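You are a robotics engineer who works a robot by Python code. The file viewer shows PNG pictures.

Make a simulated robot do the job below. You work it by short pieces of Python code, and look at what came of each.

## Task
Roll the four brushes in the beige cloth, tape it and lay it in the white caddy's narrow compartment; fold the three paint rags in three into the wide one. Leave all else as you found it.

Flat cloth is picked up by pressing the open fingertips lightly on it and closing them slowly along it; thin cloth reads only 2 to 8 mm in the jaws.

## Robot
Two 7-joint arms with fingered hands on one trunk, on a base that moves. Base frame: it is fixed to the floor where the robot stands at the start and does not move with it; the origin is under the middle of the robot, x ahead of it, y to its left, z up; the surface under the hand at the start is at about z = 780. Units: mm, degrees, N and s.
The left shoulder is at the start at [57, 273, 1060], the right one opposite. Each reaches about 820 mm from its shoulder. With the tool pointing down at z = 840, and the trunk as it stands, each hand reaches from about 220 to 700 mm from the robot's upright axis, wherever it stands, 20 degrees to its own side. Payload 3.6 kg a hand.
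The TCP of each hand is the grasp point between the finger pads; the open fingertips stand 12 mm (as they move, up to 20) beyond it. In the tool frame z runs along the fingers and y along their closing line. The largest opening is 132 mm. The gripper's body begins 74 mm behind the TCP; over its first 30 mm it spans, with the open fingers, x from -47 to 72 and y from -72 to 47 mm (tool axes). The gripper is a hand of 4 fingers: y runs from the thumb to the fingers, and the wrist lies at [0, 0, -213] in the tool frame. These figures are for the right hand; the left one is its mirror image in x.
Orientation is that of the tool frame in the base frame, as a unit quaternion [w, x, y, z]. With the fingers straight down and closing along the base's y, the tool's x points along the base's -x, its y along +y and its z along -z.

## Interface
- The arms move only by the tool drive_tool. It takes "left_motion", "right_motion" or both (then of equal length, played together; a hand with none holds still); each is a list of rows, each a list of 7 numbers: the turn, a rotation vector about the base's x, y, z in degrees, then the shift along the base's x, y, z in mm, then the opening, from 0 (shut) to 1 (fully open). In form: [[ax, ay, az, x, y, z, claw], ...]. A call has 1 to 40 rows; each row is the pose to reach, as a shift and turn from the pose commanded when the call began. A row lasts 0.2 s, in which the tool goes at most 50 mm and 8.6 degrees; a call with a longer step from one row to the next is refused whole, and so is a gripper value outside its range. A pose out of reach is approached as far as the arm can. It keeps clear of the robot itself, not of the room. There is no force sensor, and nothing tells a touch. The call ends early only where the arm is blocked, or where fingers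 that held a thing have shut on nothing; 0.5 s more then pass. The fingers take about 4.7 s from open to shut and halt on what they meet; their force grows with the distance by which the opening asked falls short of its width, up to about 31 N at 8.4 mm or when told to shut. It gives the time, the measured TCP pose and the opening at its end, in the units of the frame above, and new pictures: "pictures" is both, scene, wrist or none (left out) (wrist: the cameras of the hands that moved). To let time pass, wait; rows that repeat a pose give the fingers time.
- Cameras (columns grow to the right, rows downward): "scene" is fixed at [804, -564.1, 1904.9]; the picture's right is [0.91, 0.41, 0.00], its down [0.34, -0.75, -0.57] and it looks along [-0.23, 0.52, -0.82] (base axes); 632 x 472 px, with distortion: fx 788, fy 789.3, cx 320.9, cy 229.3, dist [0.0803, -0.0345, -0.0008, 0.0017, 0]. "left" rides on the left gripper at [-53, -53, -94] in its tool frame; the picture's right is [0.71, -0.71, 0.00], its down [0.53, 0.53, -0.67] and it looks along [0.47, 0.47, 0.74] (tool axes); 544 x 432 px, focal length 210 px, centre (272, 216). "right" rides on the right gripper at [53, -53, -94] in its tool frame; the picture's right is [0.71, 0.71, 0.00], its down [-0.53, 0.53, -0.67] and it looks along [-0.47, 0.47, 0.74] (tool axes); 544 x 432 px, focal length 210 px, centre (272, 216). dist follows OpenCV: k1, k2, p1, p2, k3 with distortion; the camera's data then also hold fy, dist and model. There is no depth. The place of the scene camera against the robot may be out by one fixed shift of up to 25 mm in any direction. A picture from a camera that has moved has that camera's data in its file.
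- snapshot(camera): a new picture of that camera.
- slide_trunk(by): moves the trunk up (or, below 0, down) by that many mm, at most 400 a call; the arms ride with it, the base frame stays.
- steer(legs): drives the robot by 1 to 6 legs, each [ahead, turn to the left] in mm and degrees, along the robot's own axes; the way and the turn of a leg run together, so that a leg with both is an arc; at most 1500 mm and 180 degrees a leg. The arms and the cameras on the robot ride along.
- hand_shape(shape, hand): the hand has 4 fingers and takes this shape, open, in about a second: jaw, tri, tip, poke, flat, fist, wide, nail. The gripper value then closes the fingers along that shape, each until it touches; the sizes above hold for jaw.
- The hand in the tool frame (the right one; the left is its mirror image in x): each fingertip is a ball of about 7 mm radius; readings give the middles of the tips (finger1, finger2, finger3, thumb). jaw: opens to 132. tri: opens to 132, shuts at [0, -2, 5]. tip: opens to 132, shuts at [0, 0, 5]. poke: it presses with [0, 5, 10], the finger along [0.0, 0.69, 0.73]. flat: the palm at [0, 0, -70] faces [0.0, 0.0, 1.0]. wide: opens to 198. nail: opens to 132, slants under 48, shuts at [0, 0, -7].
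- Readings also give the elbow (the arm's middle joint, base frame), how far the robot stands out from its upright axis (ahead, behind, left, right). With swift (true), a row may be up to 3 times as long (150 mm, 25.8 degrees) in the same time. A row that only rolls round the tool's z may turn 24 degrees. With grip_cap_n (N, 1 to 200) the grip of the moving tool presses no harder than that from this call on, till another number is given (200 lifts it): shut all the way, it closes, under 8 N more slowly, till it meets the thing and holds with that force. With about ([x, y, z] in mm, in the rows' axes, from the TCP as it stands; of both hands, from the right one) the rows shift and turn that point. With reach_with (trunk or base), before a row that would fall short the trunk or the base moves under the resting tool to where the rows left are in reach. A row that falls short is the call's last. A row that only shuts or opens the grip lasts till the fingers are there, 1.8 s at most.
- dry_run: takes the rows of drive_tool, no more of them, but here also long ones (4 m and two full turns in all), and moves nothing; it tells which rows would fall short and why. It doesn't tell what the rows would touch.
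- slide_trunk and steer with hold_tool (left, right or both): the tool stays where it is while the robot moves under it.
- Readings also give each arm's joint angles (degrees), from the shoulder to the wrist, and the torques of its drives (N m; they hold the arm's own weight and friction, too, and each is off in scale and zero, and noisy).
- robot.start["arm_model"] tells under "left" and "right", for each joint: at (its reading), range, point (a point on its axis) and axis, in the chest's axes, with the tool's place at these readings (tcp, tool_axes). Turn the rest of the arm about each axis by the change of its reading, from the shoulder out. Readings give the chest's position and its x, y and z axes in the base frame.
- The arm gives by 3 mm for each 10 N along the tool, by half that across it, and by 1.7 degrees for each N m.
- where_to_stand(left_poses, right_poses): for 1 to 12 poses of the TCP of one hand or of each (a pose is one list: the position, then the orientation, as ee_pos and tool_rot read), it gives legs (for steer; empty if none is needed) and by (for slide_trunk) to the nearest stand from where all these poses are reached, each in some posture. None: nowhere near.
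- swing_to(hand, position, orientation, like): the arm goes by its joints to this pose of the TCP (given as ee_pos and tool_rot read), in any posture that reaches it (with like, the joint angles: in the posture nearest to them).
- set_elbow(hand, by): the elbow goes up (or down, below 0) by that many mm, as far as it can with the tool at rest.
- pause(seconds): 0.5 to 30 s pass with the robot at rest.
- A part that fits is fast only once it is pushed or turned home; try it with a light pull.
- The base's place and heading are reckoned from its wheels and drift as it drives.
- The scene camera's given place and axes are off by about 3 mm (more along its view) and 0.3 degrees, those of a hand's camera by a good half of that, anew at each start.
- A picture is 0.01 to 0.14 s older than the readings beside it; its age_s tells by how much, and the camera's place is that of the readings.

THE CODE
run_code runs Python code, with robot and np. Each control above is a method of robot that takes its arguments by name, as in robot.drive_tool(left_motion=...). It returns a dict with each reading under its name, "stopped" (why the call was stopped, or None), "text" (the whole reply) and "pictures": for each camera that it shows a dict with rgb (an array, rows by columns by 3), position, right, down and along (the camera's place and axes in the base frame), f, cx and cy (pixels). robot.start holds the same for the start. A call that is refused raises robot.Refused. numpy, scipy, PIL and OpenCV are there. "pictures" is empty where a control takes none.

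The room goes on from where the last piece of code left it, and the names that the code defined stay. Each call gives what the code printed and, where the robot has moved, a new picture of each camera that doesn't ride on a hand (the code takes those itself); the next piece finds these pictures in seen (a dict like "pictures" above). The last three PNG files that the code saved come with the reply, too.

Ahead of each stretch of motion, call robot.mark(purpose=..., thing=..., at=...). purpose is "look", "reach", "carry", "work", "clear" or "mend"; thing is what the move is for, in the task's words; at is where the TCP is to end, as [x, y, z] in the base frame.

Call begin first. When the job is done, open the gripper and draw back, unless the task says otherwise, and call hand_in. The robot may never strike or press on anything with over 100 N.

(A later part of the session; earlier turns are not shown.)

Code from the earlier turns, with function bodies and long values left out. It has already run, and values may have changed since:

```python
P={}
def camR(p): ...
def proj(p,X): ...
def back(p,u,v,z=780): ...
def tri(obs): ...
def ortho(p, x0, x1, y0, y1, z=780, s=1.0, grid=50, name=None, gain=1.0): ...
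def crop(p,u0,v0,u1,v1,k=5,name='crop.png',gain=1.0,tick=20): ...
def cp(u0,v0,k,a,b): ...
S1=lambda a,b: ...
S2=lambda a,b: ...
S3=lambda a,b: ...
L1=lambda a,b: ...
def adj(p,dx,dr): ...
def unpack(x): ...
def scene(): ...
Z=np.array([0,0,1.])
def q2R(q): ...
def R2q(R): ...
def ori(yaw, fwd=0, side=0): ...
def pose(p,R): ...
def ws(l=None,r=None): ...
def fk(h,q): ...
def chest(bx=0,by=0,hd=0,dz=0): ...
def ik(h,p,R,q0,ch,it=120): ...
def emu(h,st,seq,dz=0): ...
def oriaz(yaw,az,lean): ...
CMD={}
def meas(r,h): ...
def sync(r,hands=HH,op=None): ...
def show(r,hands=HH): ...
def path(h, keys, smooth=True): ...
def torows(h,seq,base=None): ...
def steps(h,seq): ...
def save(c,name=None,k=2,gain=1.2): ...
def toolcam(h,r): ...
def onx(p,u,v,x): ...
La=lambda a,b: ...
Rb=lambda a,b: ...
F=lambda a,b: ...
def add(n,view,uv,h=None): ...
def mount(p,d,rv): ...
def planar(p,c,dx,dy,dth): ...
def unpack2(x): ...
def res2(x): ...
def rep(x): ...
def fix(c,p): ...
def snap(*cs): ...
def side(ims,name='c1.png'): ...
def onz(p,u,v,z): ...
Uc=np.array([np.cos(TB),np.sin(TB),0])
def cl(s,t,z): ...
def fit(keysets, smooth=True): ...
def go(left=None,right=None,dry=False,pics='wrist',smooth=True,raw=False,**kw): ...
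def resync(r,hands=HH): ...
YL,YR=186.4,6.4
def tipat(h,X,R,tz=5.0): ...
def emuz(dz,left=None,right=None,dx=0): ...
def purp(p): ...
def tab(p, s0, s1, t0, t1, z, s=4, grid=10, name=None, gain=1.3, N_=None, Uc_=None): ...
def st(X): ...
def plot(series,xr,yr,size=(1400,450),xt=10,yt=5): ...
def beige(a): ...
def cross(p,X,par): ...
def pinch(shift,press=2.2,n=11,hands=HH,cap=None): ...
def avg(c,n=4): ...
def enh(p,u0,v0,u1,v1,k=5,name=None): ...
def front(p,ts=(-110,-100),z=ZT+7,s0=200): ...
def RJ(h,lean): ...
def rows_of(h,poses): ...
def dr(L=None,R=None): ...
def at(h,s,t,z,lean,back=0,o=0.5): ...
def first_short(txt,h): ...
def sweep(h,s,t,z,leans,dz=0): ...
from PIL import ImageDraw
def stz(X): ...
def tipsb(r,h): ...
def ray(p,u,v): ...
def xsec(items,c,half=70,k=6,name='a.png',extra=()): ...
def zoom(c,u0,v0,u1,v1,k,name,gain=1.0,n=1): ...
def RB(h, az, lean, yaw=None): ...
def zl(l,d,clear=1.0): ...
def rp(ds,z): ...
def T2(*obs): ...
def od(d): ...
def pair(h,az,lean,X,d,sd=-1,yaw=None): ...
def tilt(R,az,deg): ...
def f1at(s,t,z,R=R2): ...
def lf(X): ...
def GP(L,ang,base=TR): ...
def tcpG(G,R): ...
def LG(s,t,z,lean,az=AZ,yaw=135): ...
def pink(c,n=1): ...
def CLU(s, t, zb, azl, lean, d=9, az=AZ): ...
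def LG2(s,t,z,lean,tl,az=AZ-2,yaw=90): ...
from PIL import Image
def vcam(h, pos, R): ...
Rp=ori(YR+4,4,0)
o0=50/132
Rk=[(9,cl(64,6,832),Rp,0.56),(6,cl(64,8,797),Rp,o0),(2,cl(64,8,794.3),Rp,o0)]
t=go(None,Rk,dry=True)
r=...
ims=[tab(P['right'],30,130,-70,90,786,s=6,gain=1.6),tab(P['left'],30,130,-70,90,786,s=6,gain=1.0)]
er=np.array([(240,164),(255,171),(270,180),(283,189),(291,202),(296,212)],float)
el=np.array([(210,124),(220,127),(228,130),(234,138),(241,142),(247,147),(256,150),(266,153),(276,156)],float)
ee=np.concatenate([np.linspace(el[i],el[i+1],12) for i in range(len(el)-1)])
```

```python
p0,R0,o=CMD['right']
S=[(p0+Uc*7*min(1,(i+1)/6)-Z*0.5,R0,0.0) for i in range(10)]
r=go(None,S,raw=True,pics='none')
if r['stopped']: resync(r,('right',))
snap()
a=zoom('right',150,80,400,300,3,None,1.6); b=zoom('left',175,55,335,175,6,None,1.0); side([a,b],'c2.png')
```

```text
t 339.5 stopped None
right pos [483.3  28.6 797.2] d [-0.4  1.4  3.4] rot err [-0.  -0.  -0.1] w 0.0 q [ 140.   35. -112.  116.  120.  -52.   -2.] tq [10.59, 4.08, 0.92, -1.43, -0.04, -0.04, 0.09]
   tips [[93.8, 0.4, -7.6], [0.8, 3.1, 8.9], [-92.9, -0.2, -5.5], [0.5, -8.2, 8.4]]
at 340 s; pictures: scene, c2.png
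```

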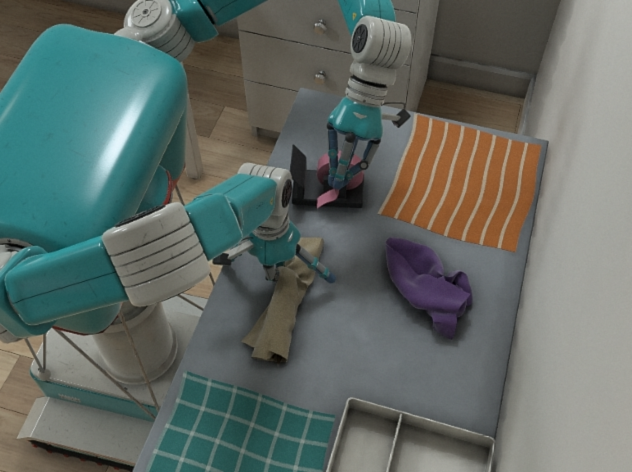

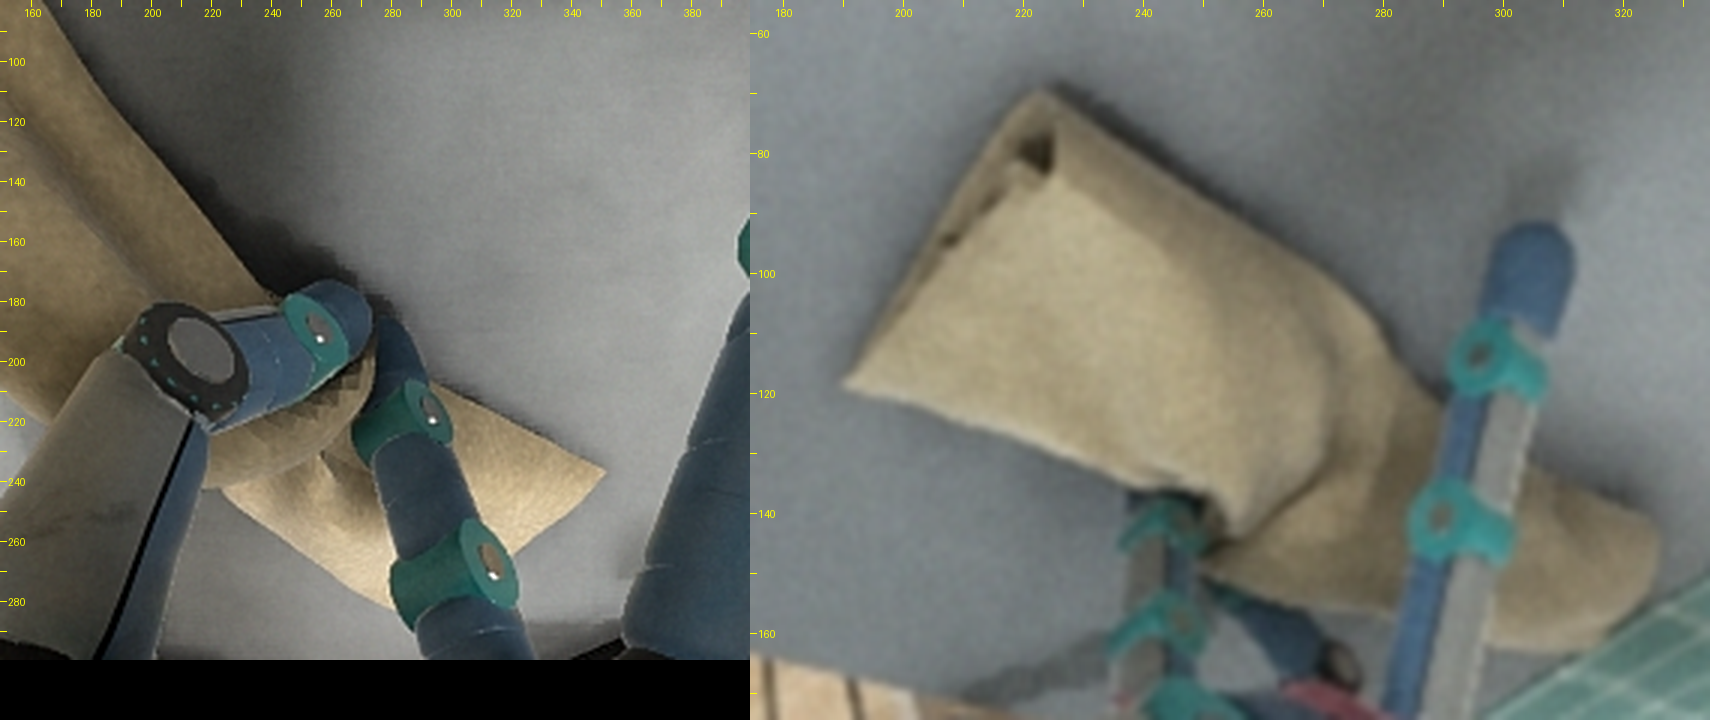

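```python
robot.mark(purpose='mend',thing='beige cloth',at=list(map(float,cl(100,0,858))))
r=go(None,[(3,cl(73,8,815),None,0.0),(6,cl(98,0,856),ori(YR+2,0,0),0.0)],pics='none')
snap()
a=zoom('right',60,20,420,330,2,None,1.6); b=zoom('left',165,45,345,185,6,None,1.0); side([a,b],'c2.png')
```

```text
t 342.2 stopped None
right pos [512.   22.4 856.6] d [0.6 0.2 0.6] rot err [ 0.1  0.  -0.1] w 0.0 q [ 139.   41. -108.  107.  129.  -64.  -13.] tq [14.09, 4.74, 2.43, -2.25, -0.03, 0.05, 0.08]
   tips [[75.0, 0.0, 4.2], [-0.1, 4.1, 8.2], [-80.5, 0.3, 3.0], [-0.2, -6.5, 6.4]]
at 342 s; pictures: scene, c2.png
```

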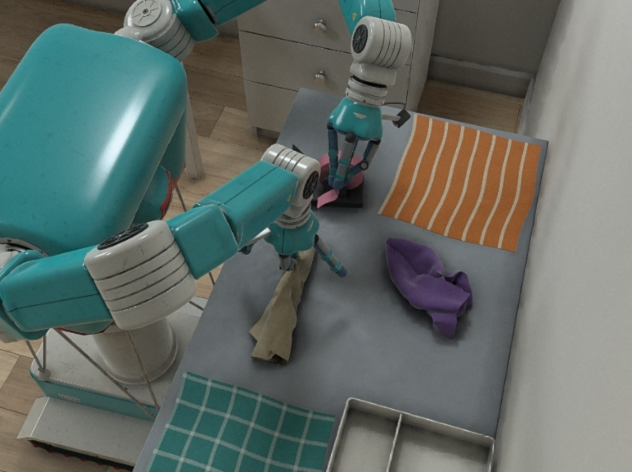

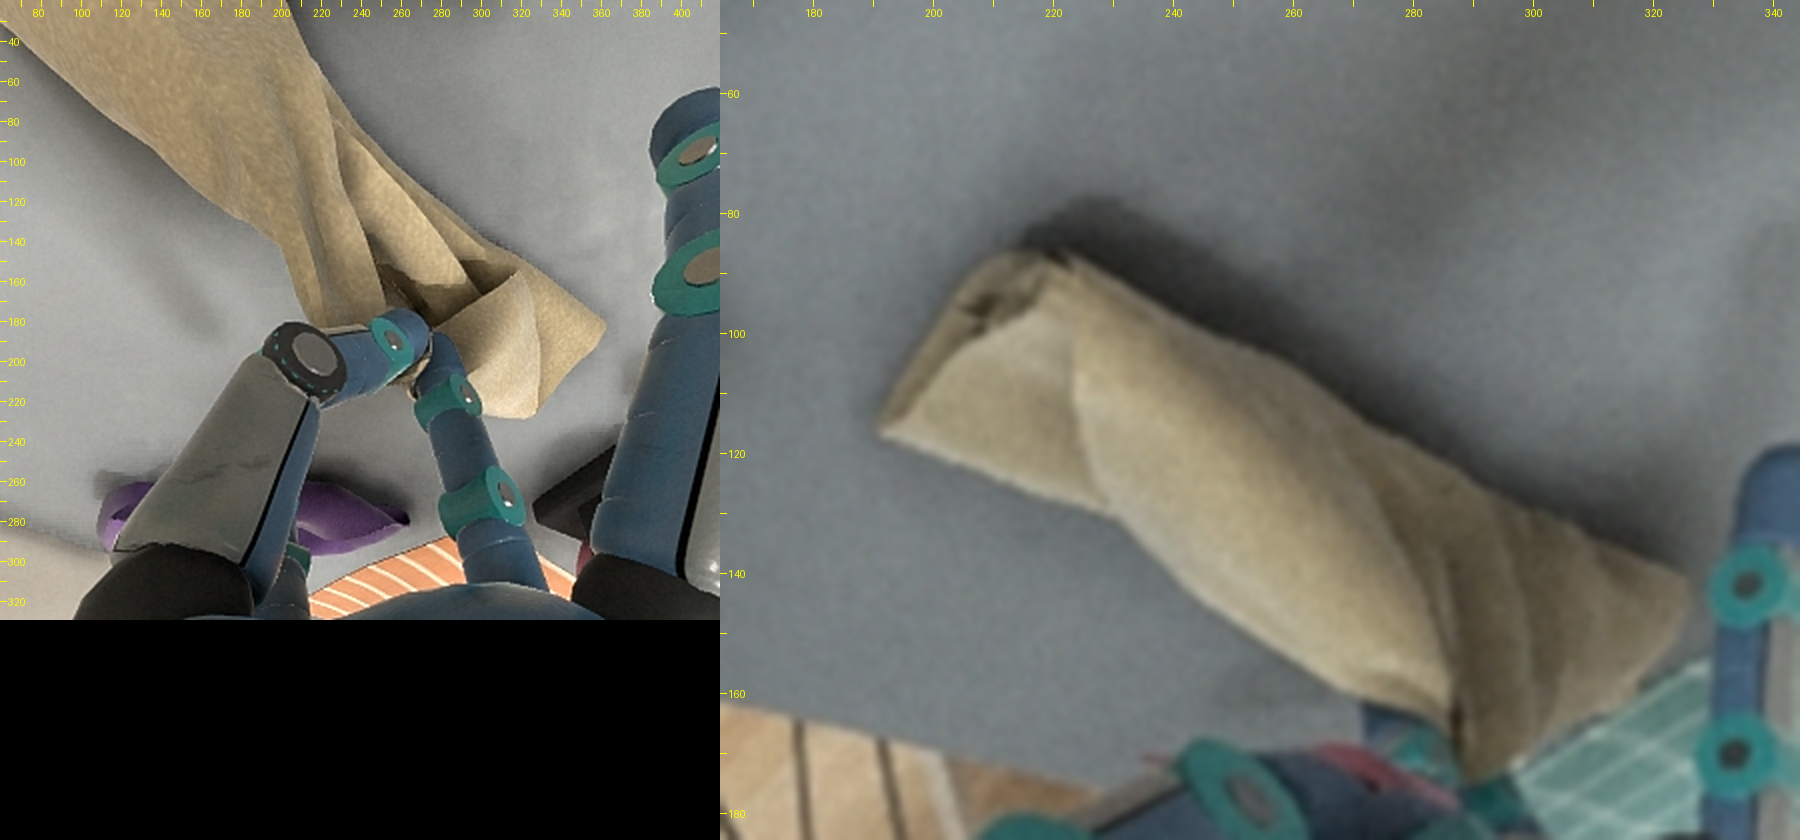

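```python
r=go(None,[(5,cl(140,-10,858),ori(YR,0,0),0.0),(6,cl(188,-18,835),None,0.0)],pics='none')
snap()
a=zoom('right',60,0,440,300,3,None,1.6); b=zoom('left',165,25,355,185,4,None,1.0); side([a,b],'c2.png')
tab(P['scene'],20,330,-200,160,790,s=3,gain=1.4,name='c1.png',grid=20)
```

```text
t 344.9 stopped None
right pos [603.4  14.  835.7] d [ 0.6 -0.4  0.7] rot err [ 0.  -0.1  0. ] w 0.0 q [ 130.   39. -110.   91.  127.  -68.  -24.] tq [15.83, 4.83, 2.63, -2.68, -0.08, 0.08, 0.02]
   tips [[75.0, 0.0, 4.2], [-0.1, 4.1, 8.2], [-80.4, -0.2, 0.5], [-0.2, -6.5, 6.4]]
at 345 s; pictures: scene, c2.png, c1.png
```

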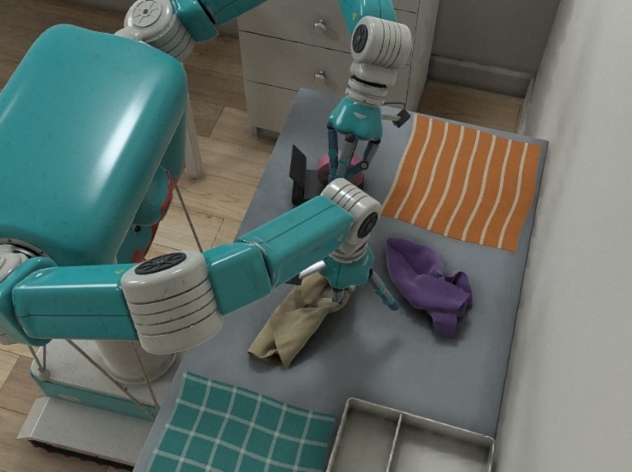

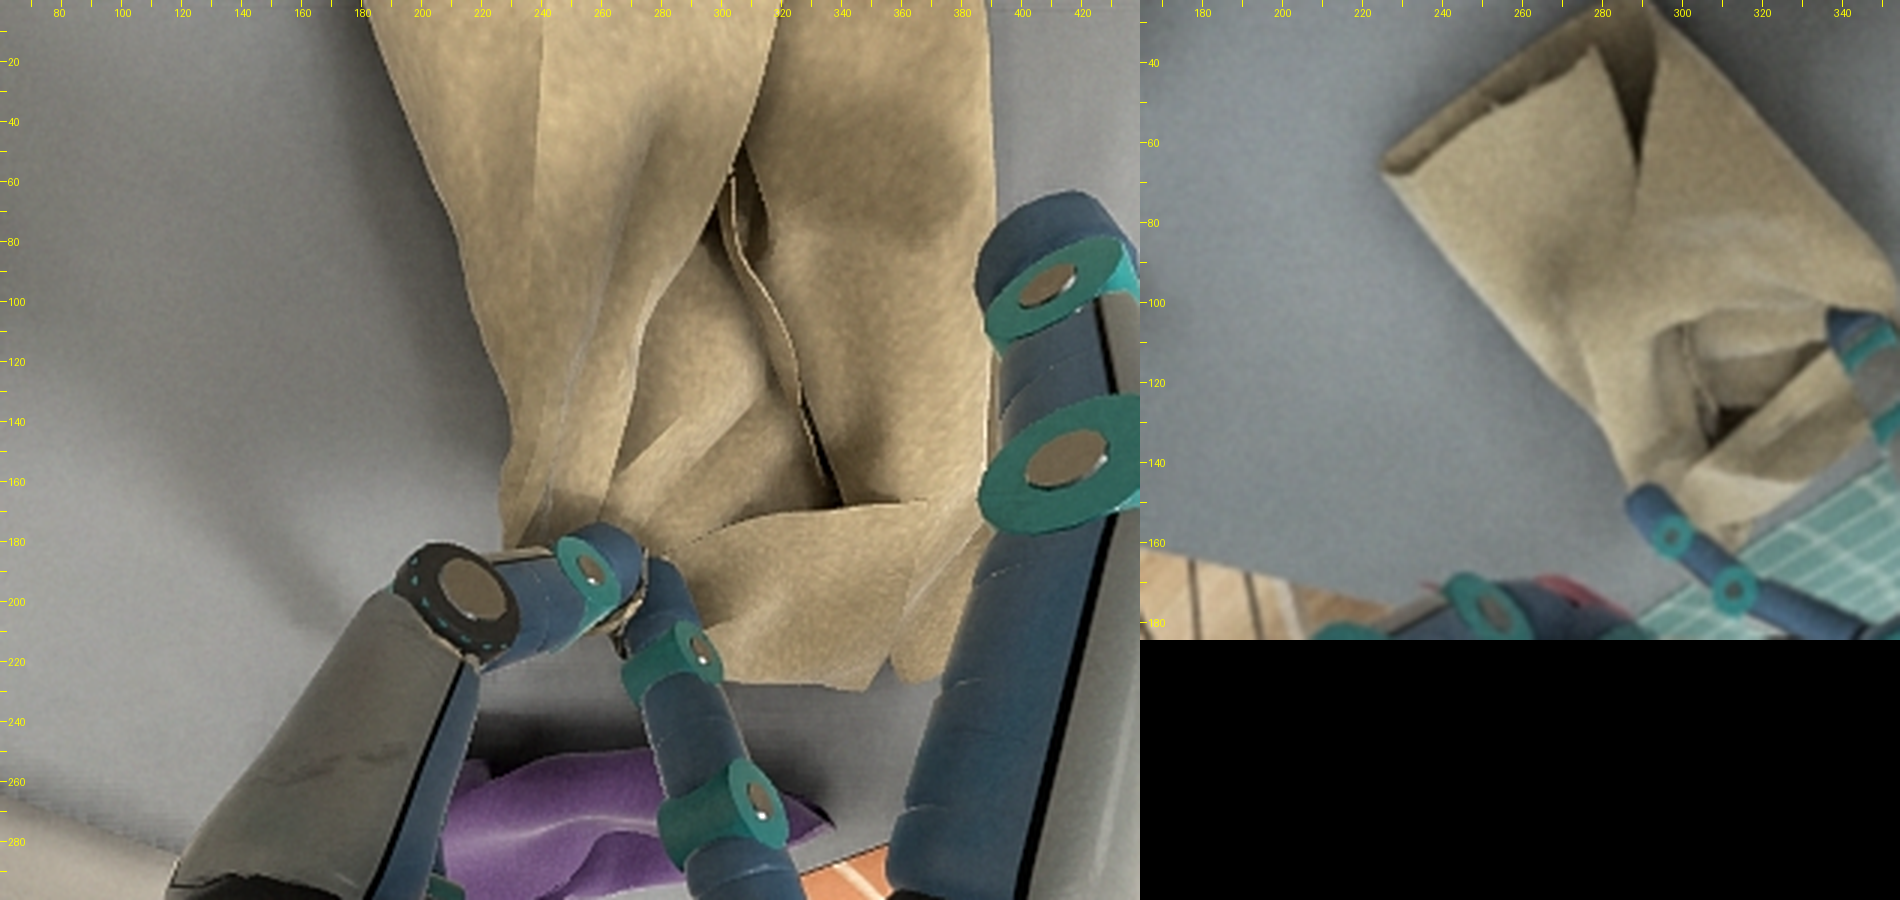

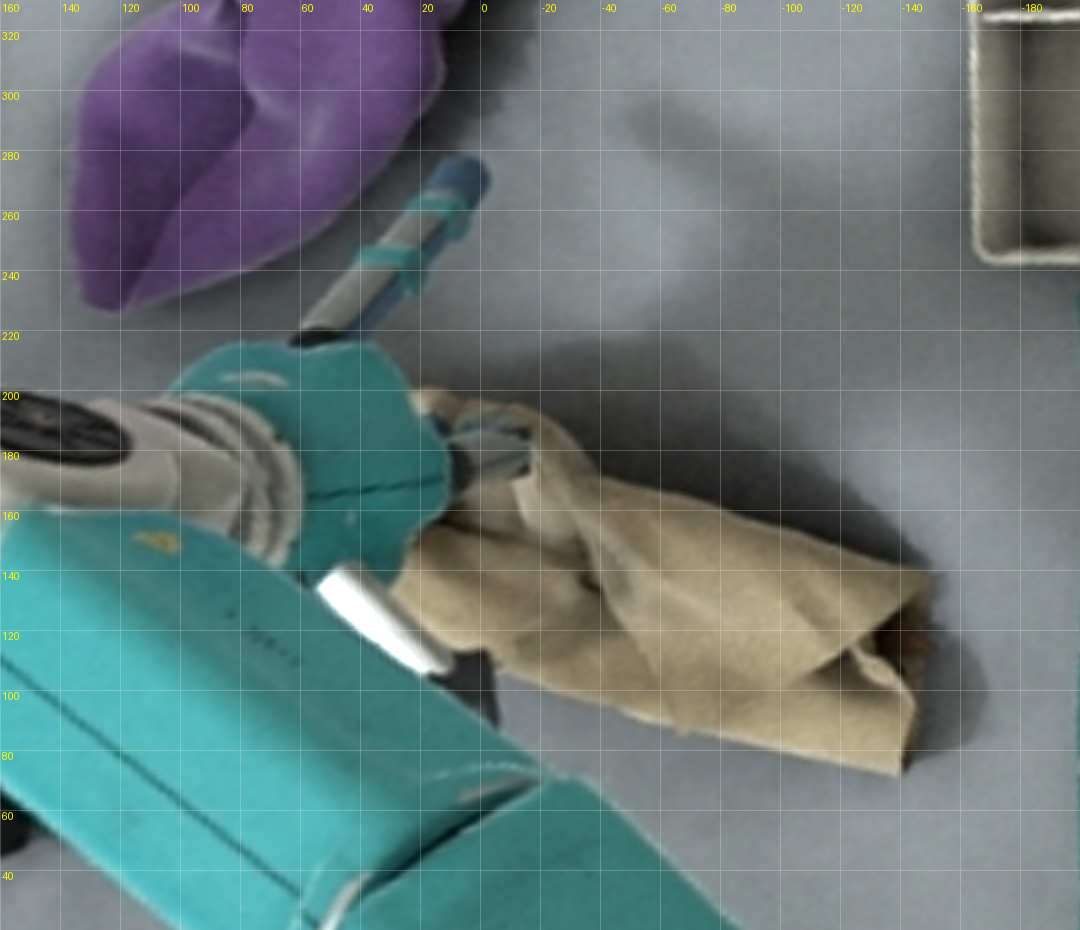

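```python
ims=[tab(P['left'],40,240,-180,120,788,s=4,gain=1.0,grid=20),tab(P['right'],40,240,-180,120,795,s=4,gain=1.5,grid=20)]
I=Image.new('RGB',(ims[0].width,sum(i.height for i in ims)))
y=0
for i in ims: I.paste(i,(0,y)); y+=i.height
I.save('c1.png')
Image.fromarray(np.clip(P['right']['rgb']*1.5,0,255).astype('uint8')).resize((1088,864),Image.LANCZOS).save('c2.png')
for uv in [(302,58),(306,88),(322,112),(326,135),(336,162)]:
    print(uv,[stz(back(P['right'],*uv,z)).round() for z in (790,800)])
```

```text
(302, 58) [array([136., -51., 790.]), array([136., -52., 800.])]
(306, 88) [array([143., -39., 790.]), array([142., -41., 800.])]
(322, 112) [array([144., -22., 790.]), array([144., -25., 800.])]
(326, 135) [array([151.,  -8., 790.]), array([150., -13., 800.])]
(336, 162) [array([157.,  13., 790.]), array([155.,   7., 800.])]
at 345 s; pictures: c1.png, c2.png
```

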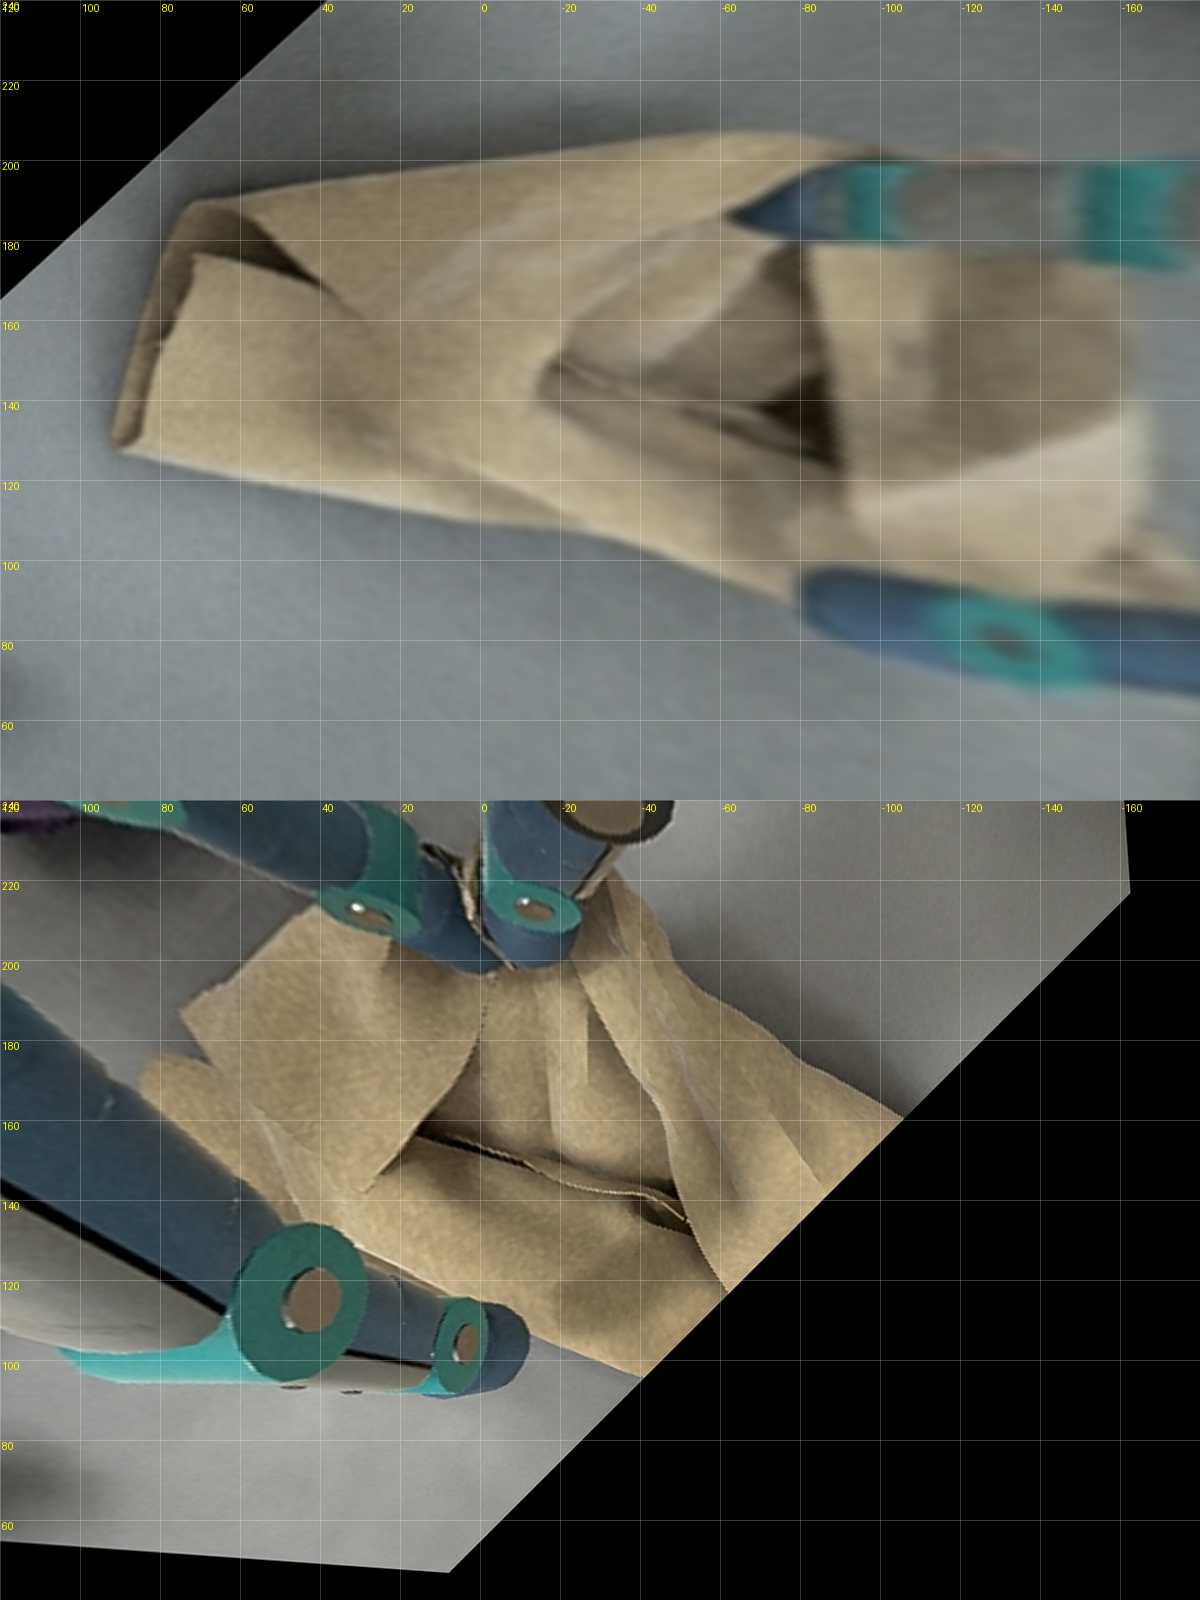

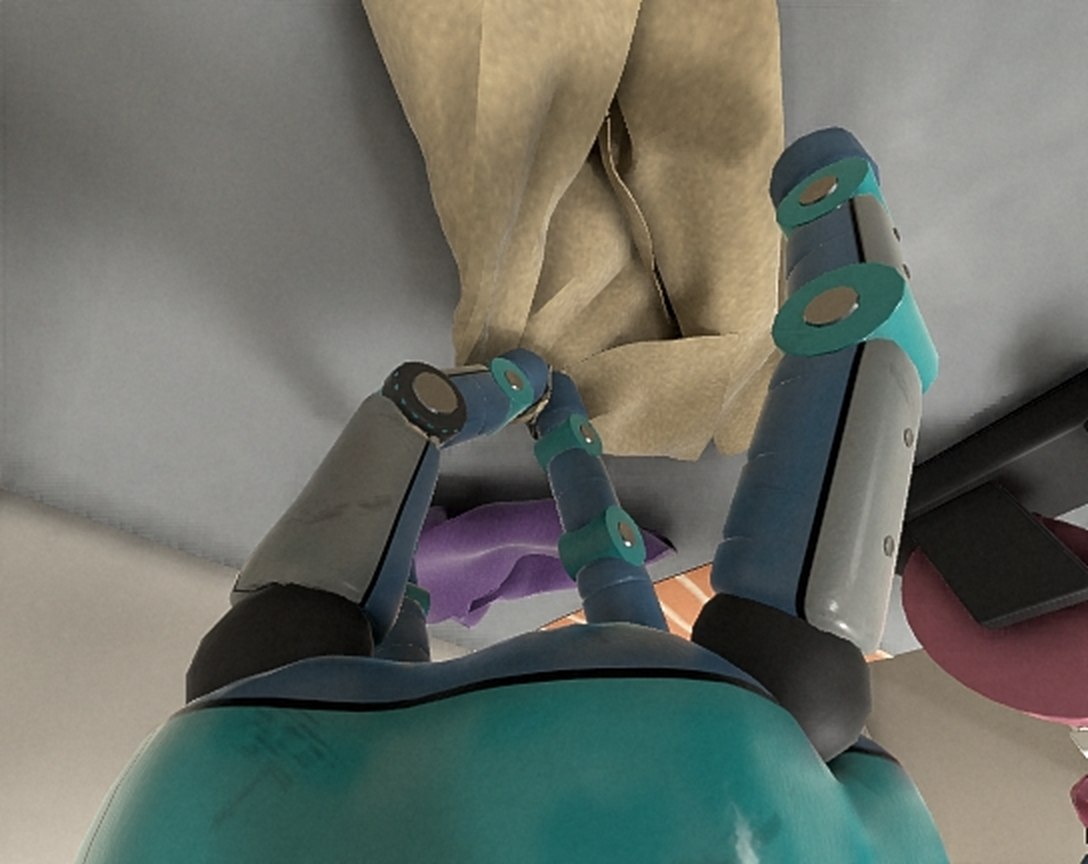

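```python
robot.mark(purpose='mend',thing='beige cloth',at=list(map(float,cl(90,0,803))))
Rc_=ori(YR-10,3,0)
r=go(None,[(5,cl(148,-10,860),ori(YR-4,1,0),0.0),(5,cl(108,-2,842),Rc_,0.0),(5,cl(90,0,803),Rc_,0.0)],pics='none')
snap()
a=zoom('right',60,0,440,300,3,None,1.6); b=zoom('left',165,25,355,185,4,None,1.0); side([a,b],'c2.png')
ims=[tab(P['left'],40,200,-180,120,790,s=4,gain=1.0,grid=20),tab(P['scene'],40,200,-180,120,790,s=4,gain=1.5,grid=20)]
def stack(ims,name='c1.png'):
    I=Image.new('RGB',(max(i.width for i in ims),sum(i.height for i in ims))); y=0
    for i in ims: I.paste(i,(0,y)); y+=i.height
    I.save(name)
stack(ims)
```

```text
t 348.9 stopped None
right pos [503.7  21.8 803.3] d [0.3 0.5 0.3] rot err [0.1 0.1 0. ] w 0.0 q [ 140.   36. -115.  113.  124.  -52.    5.] tq [14.04, 5.76, 2.38, -2.5, 0.12, -0.08, -0.02]
   tips [[75.0, 0.0, 4.2], [-0.1, 4.1, 8.2], [-80.4, -0.2, 0.5], [-0.2, -6.5, 6.4]]
at 349 s; pictures: scene, c2.png, c1.png
```

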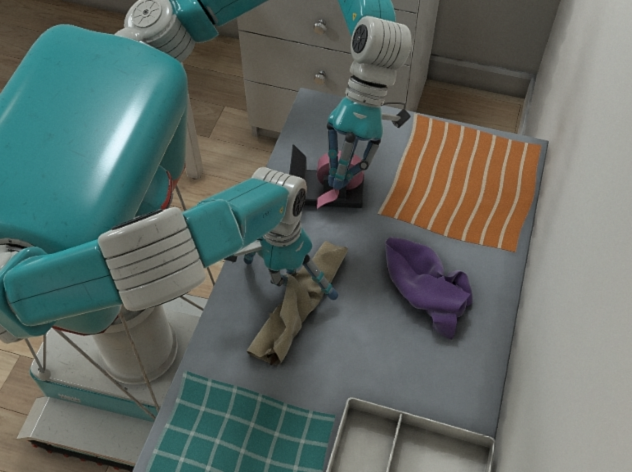

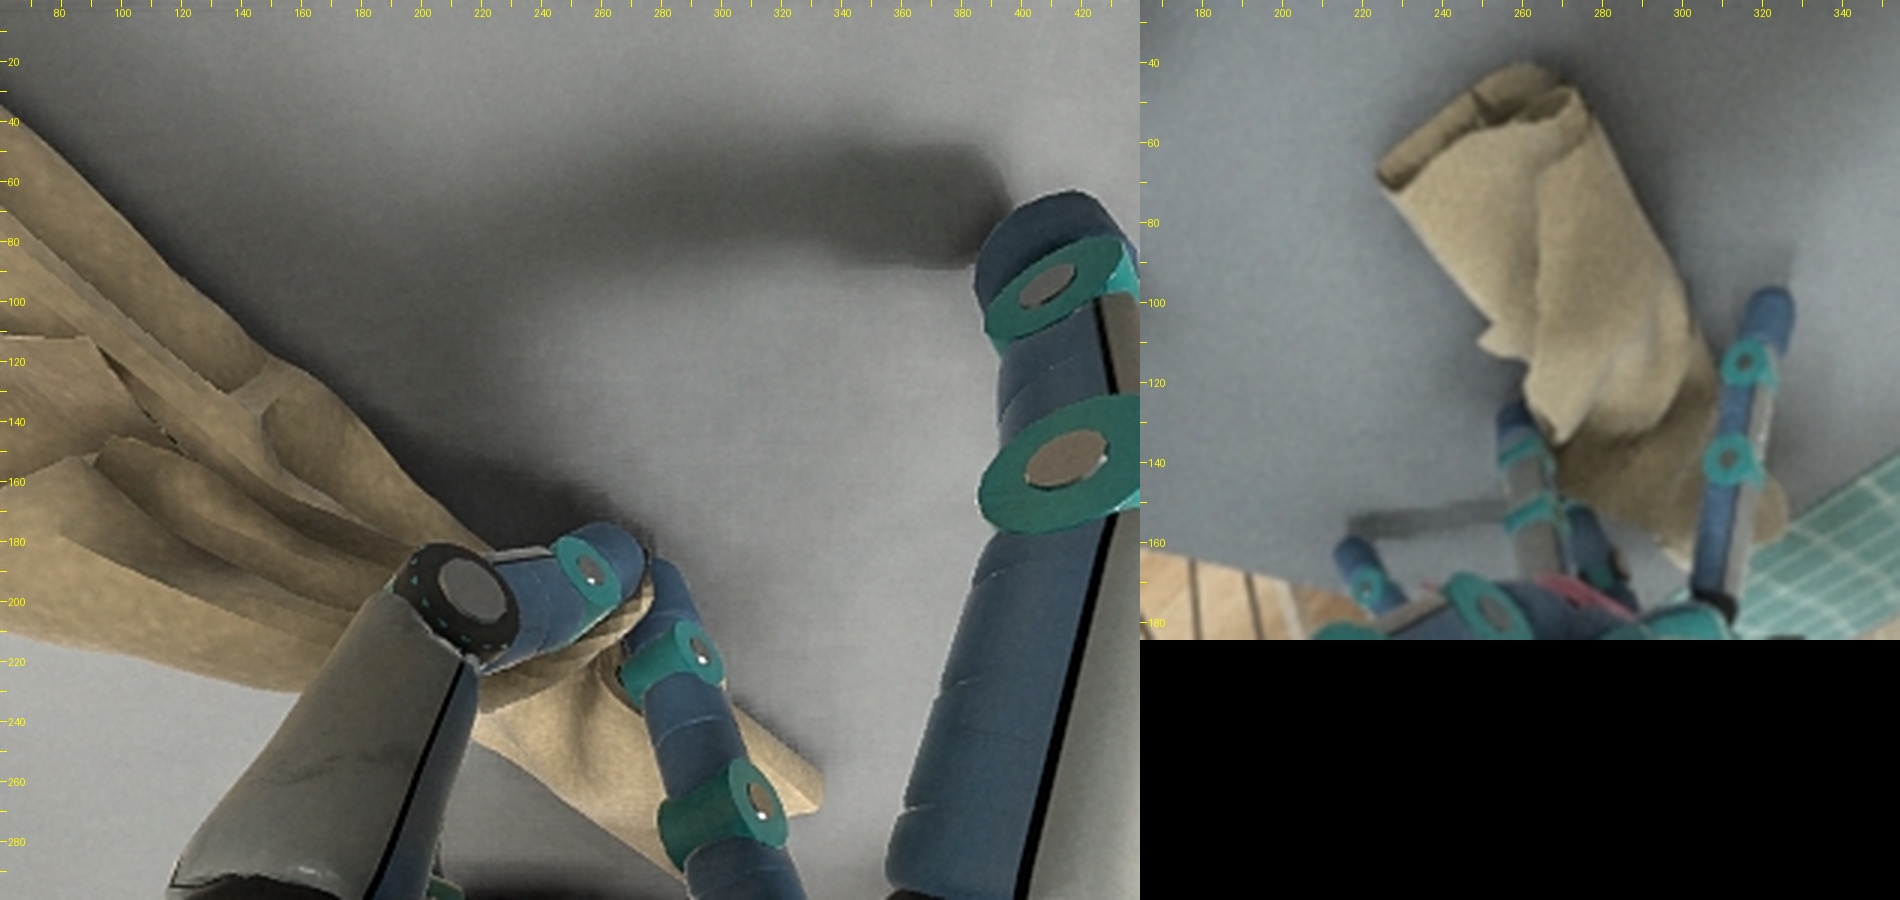

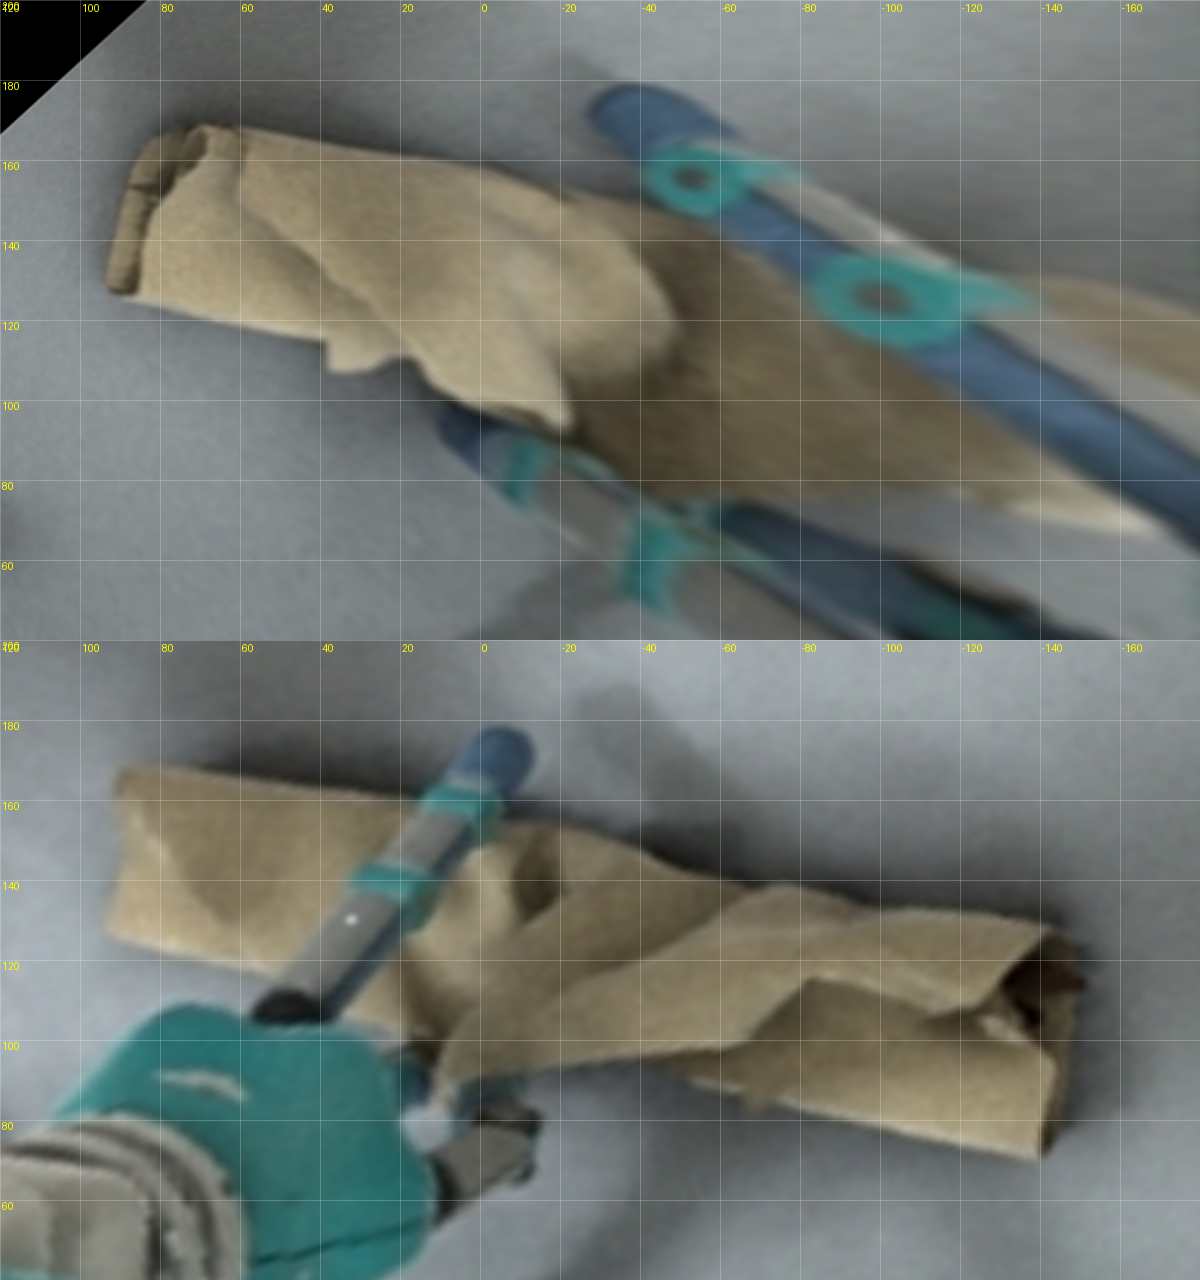

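```python
robot.mark(purpose='mend',thing='beige cloth',at=list(map(float,cl(88,-55,850))))
Rk=[(4,cl(88,0,802),Rc_,0.27),(3,cl(84,-5,832),Rc_,0.36),(5,cl(86,-52,850),Rc_,0.4)]
r=go(None,Rk,pics='none')
snap()
Image.fromarray(np.clip(P['right']['rgb']*1.5,0,255).astype('uint8')).resize((1360,1080),Image.LANCZOS).save('c2.png')
ims=[tab(P['left'],40,200,-180,120,792,s=4,gain=1.0,grid=20),tab(P['right'],40,200,-180,120,792,s=4,gain=1.5,grid=20)]
stack(ims)
```

```text
t 352.9 stopped None
right pos [505.5 -30.7 850.7] d [0.2 0.1 0.7] rot err [0.2 0.1 0.1] w 53.0 q [ 144.   49. -114.  119.  125.  -58.    1.] tq [12.21, 2.62, 2.68, -2.51, -0.04, 0.05, 0.06]
   tips [[95.3, 0.0, -7.4], [0.6, 32.4, 4.7], [-94.5, 0.3, -7.0], [-0.2, -32.9, 5.3]]
at 353 s; pictures: scene, c2.png, c1.png
```

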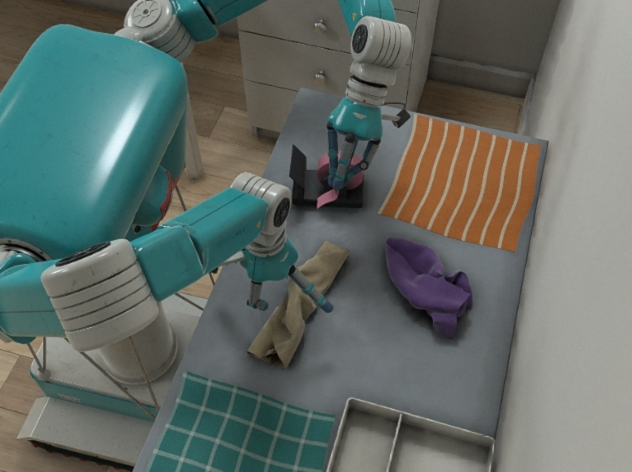

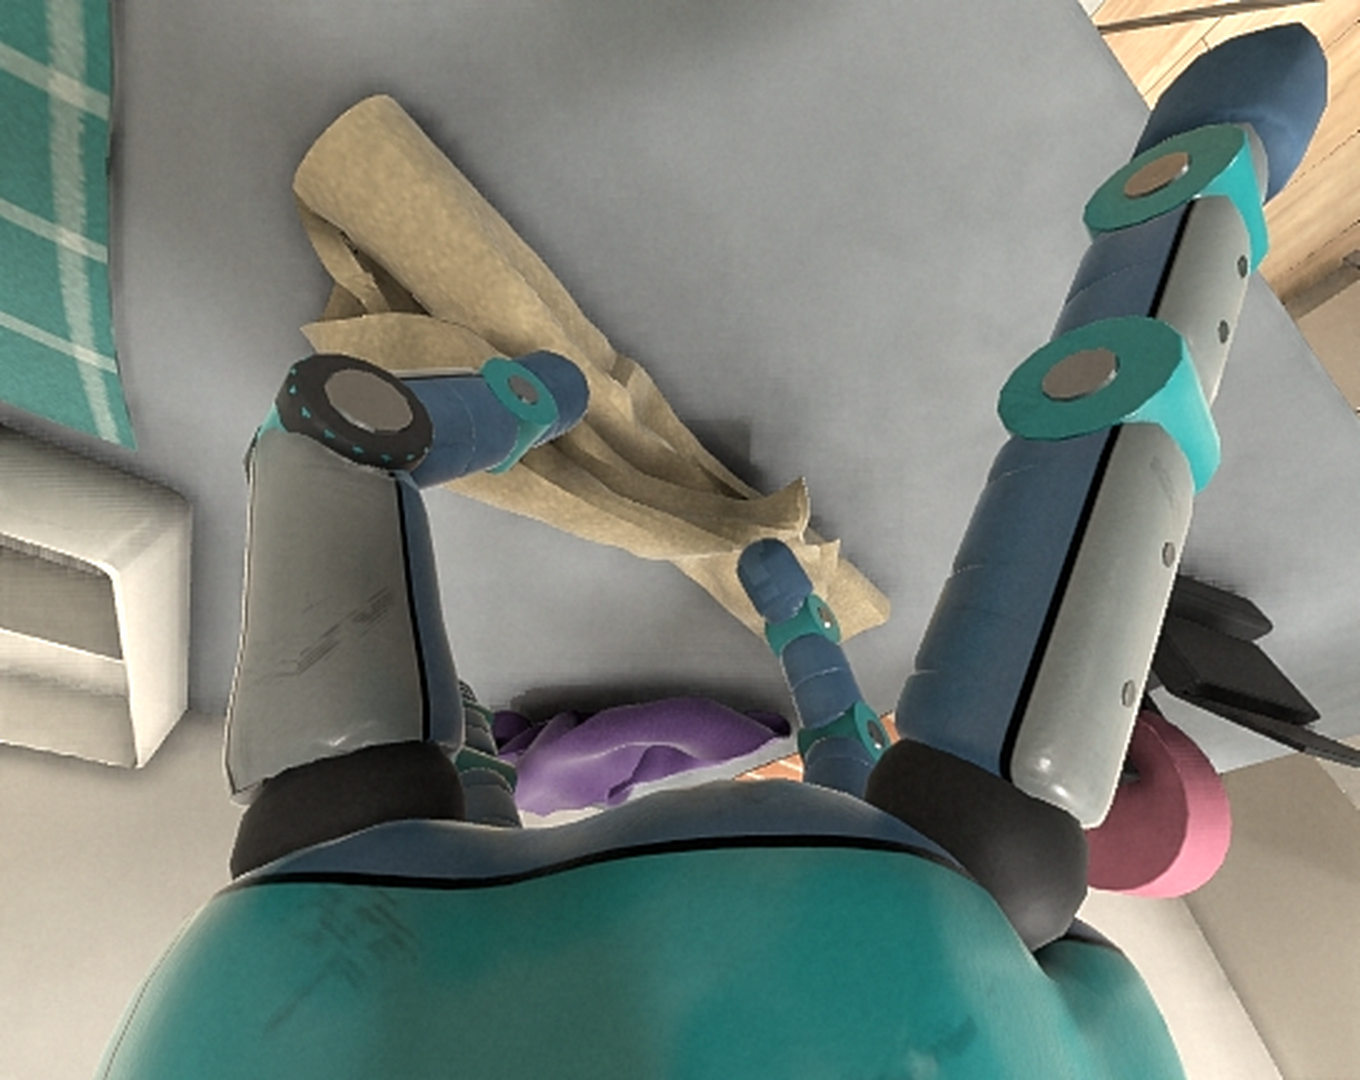

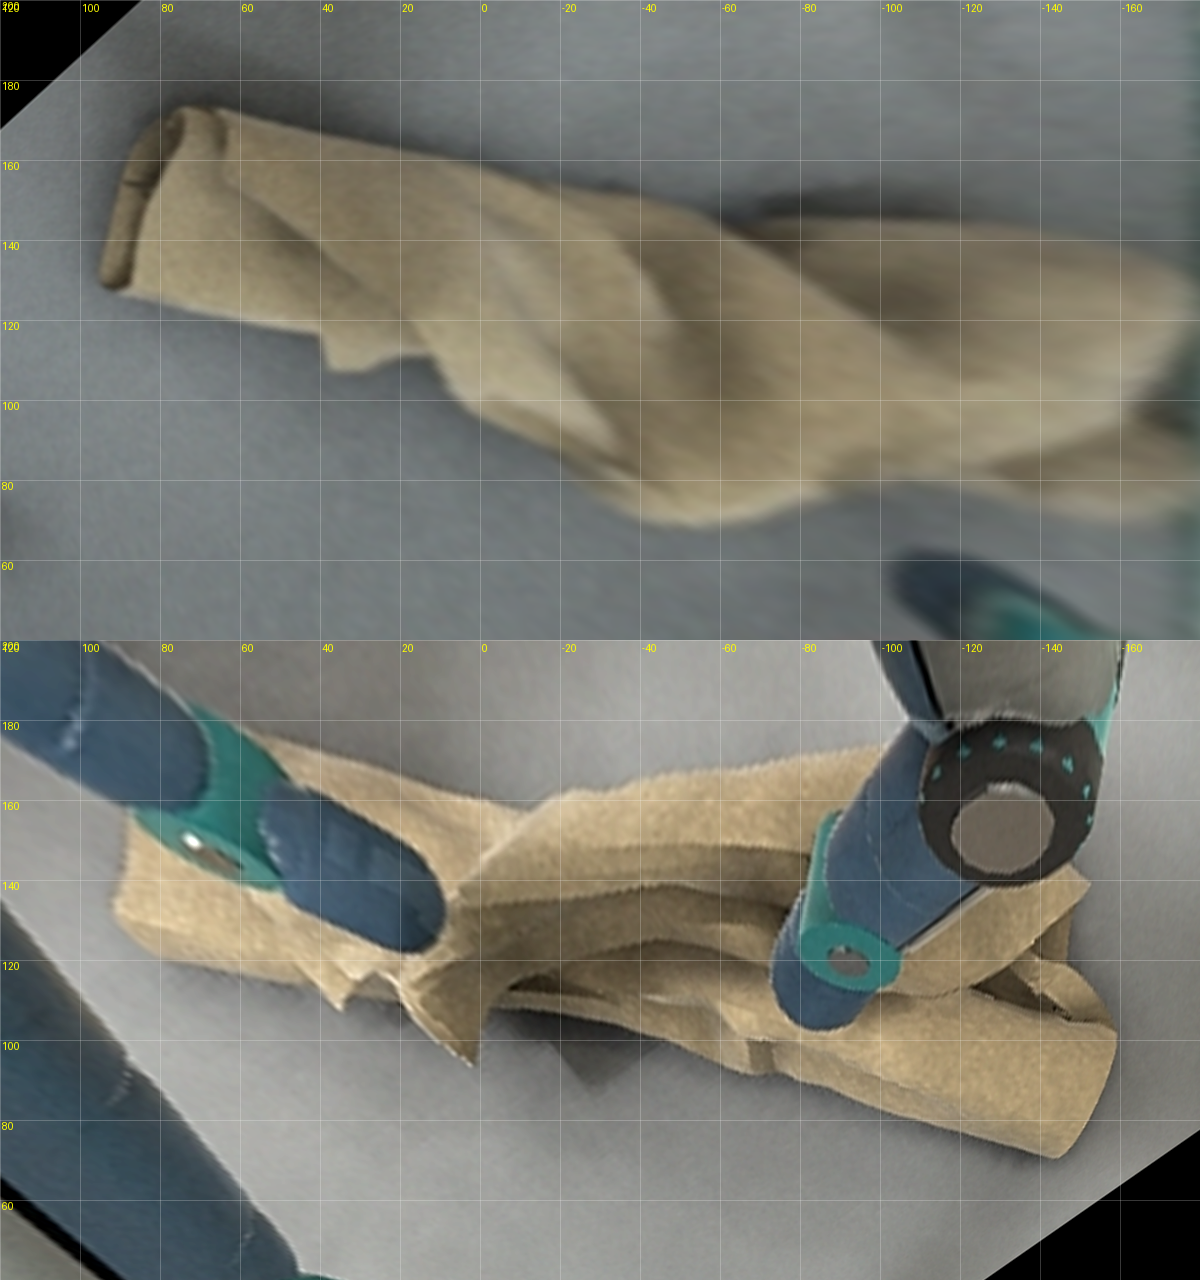

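```python
a=zoom('right',110,30,370,270,5,None,1.7,n=4); a.save('c1.png')
b=zoom('left',215,30,335,175,6,None,1.0,n=5); c=zoom('scene',240,235,355,375,7,None,1.5,n=6); side([b,c],'c2.png')
```

```text
at 353 s; pictures: c1.png, c2.png
```

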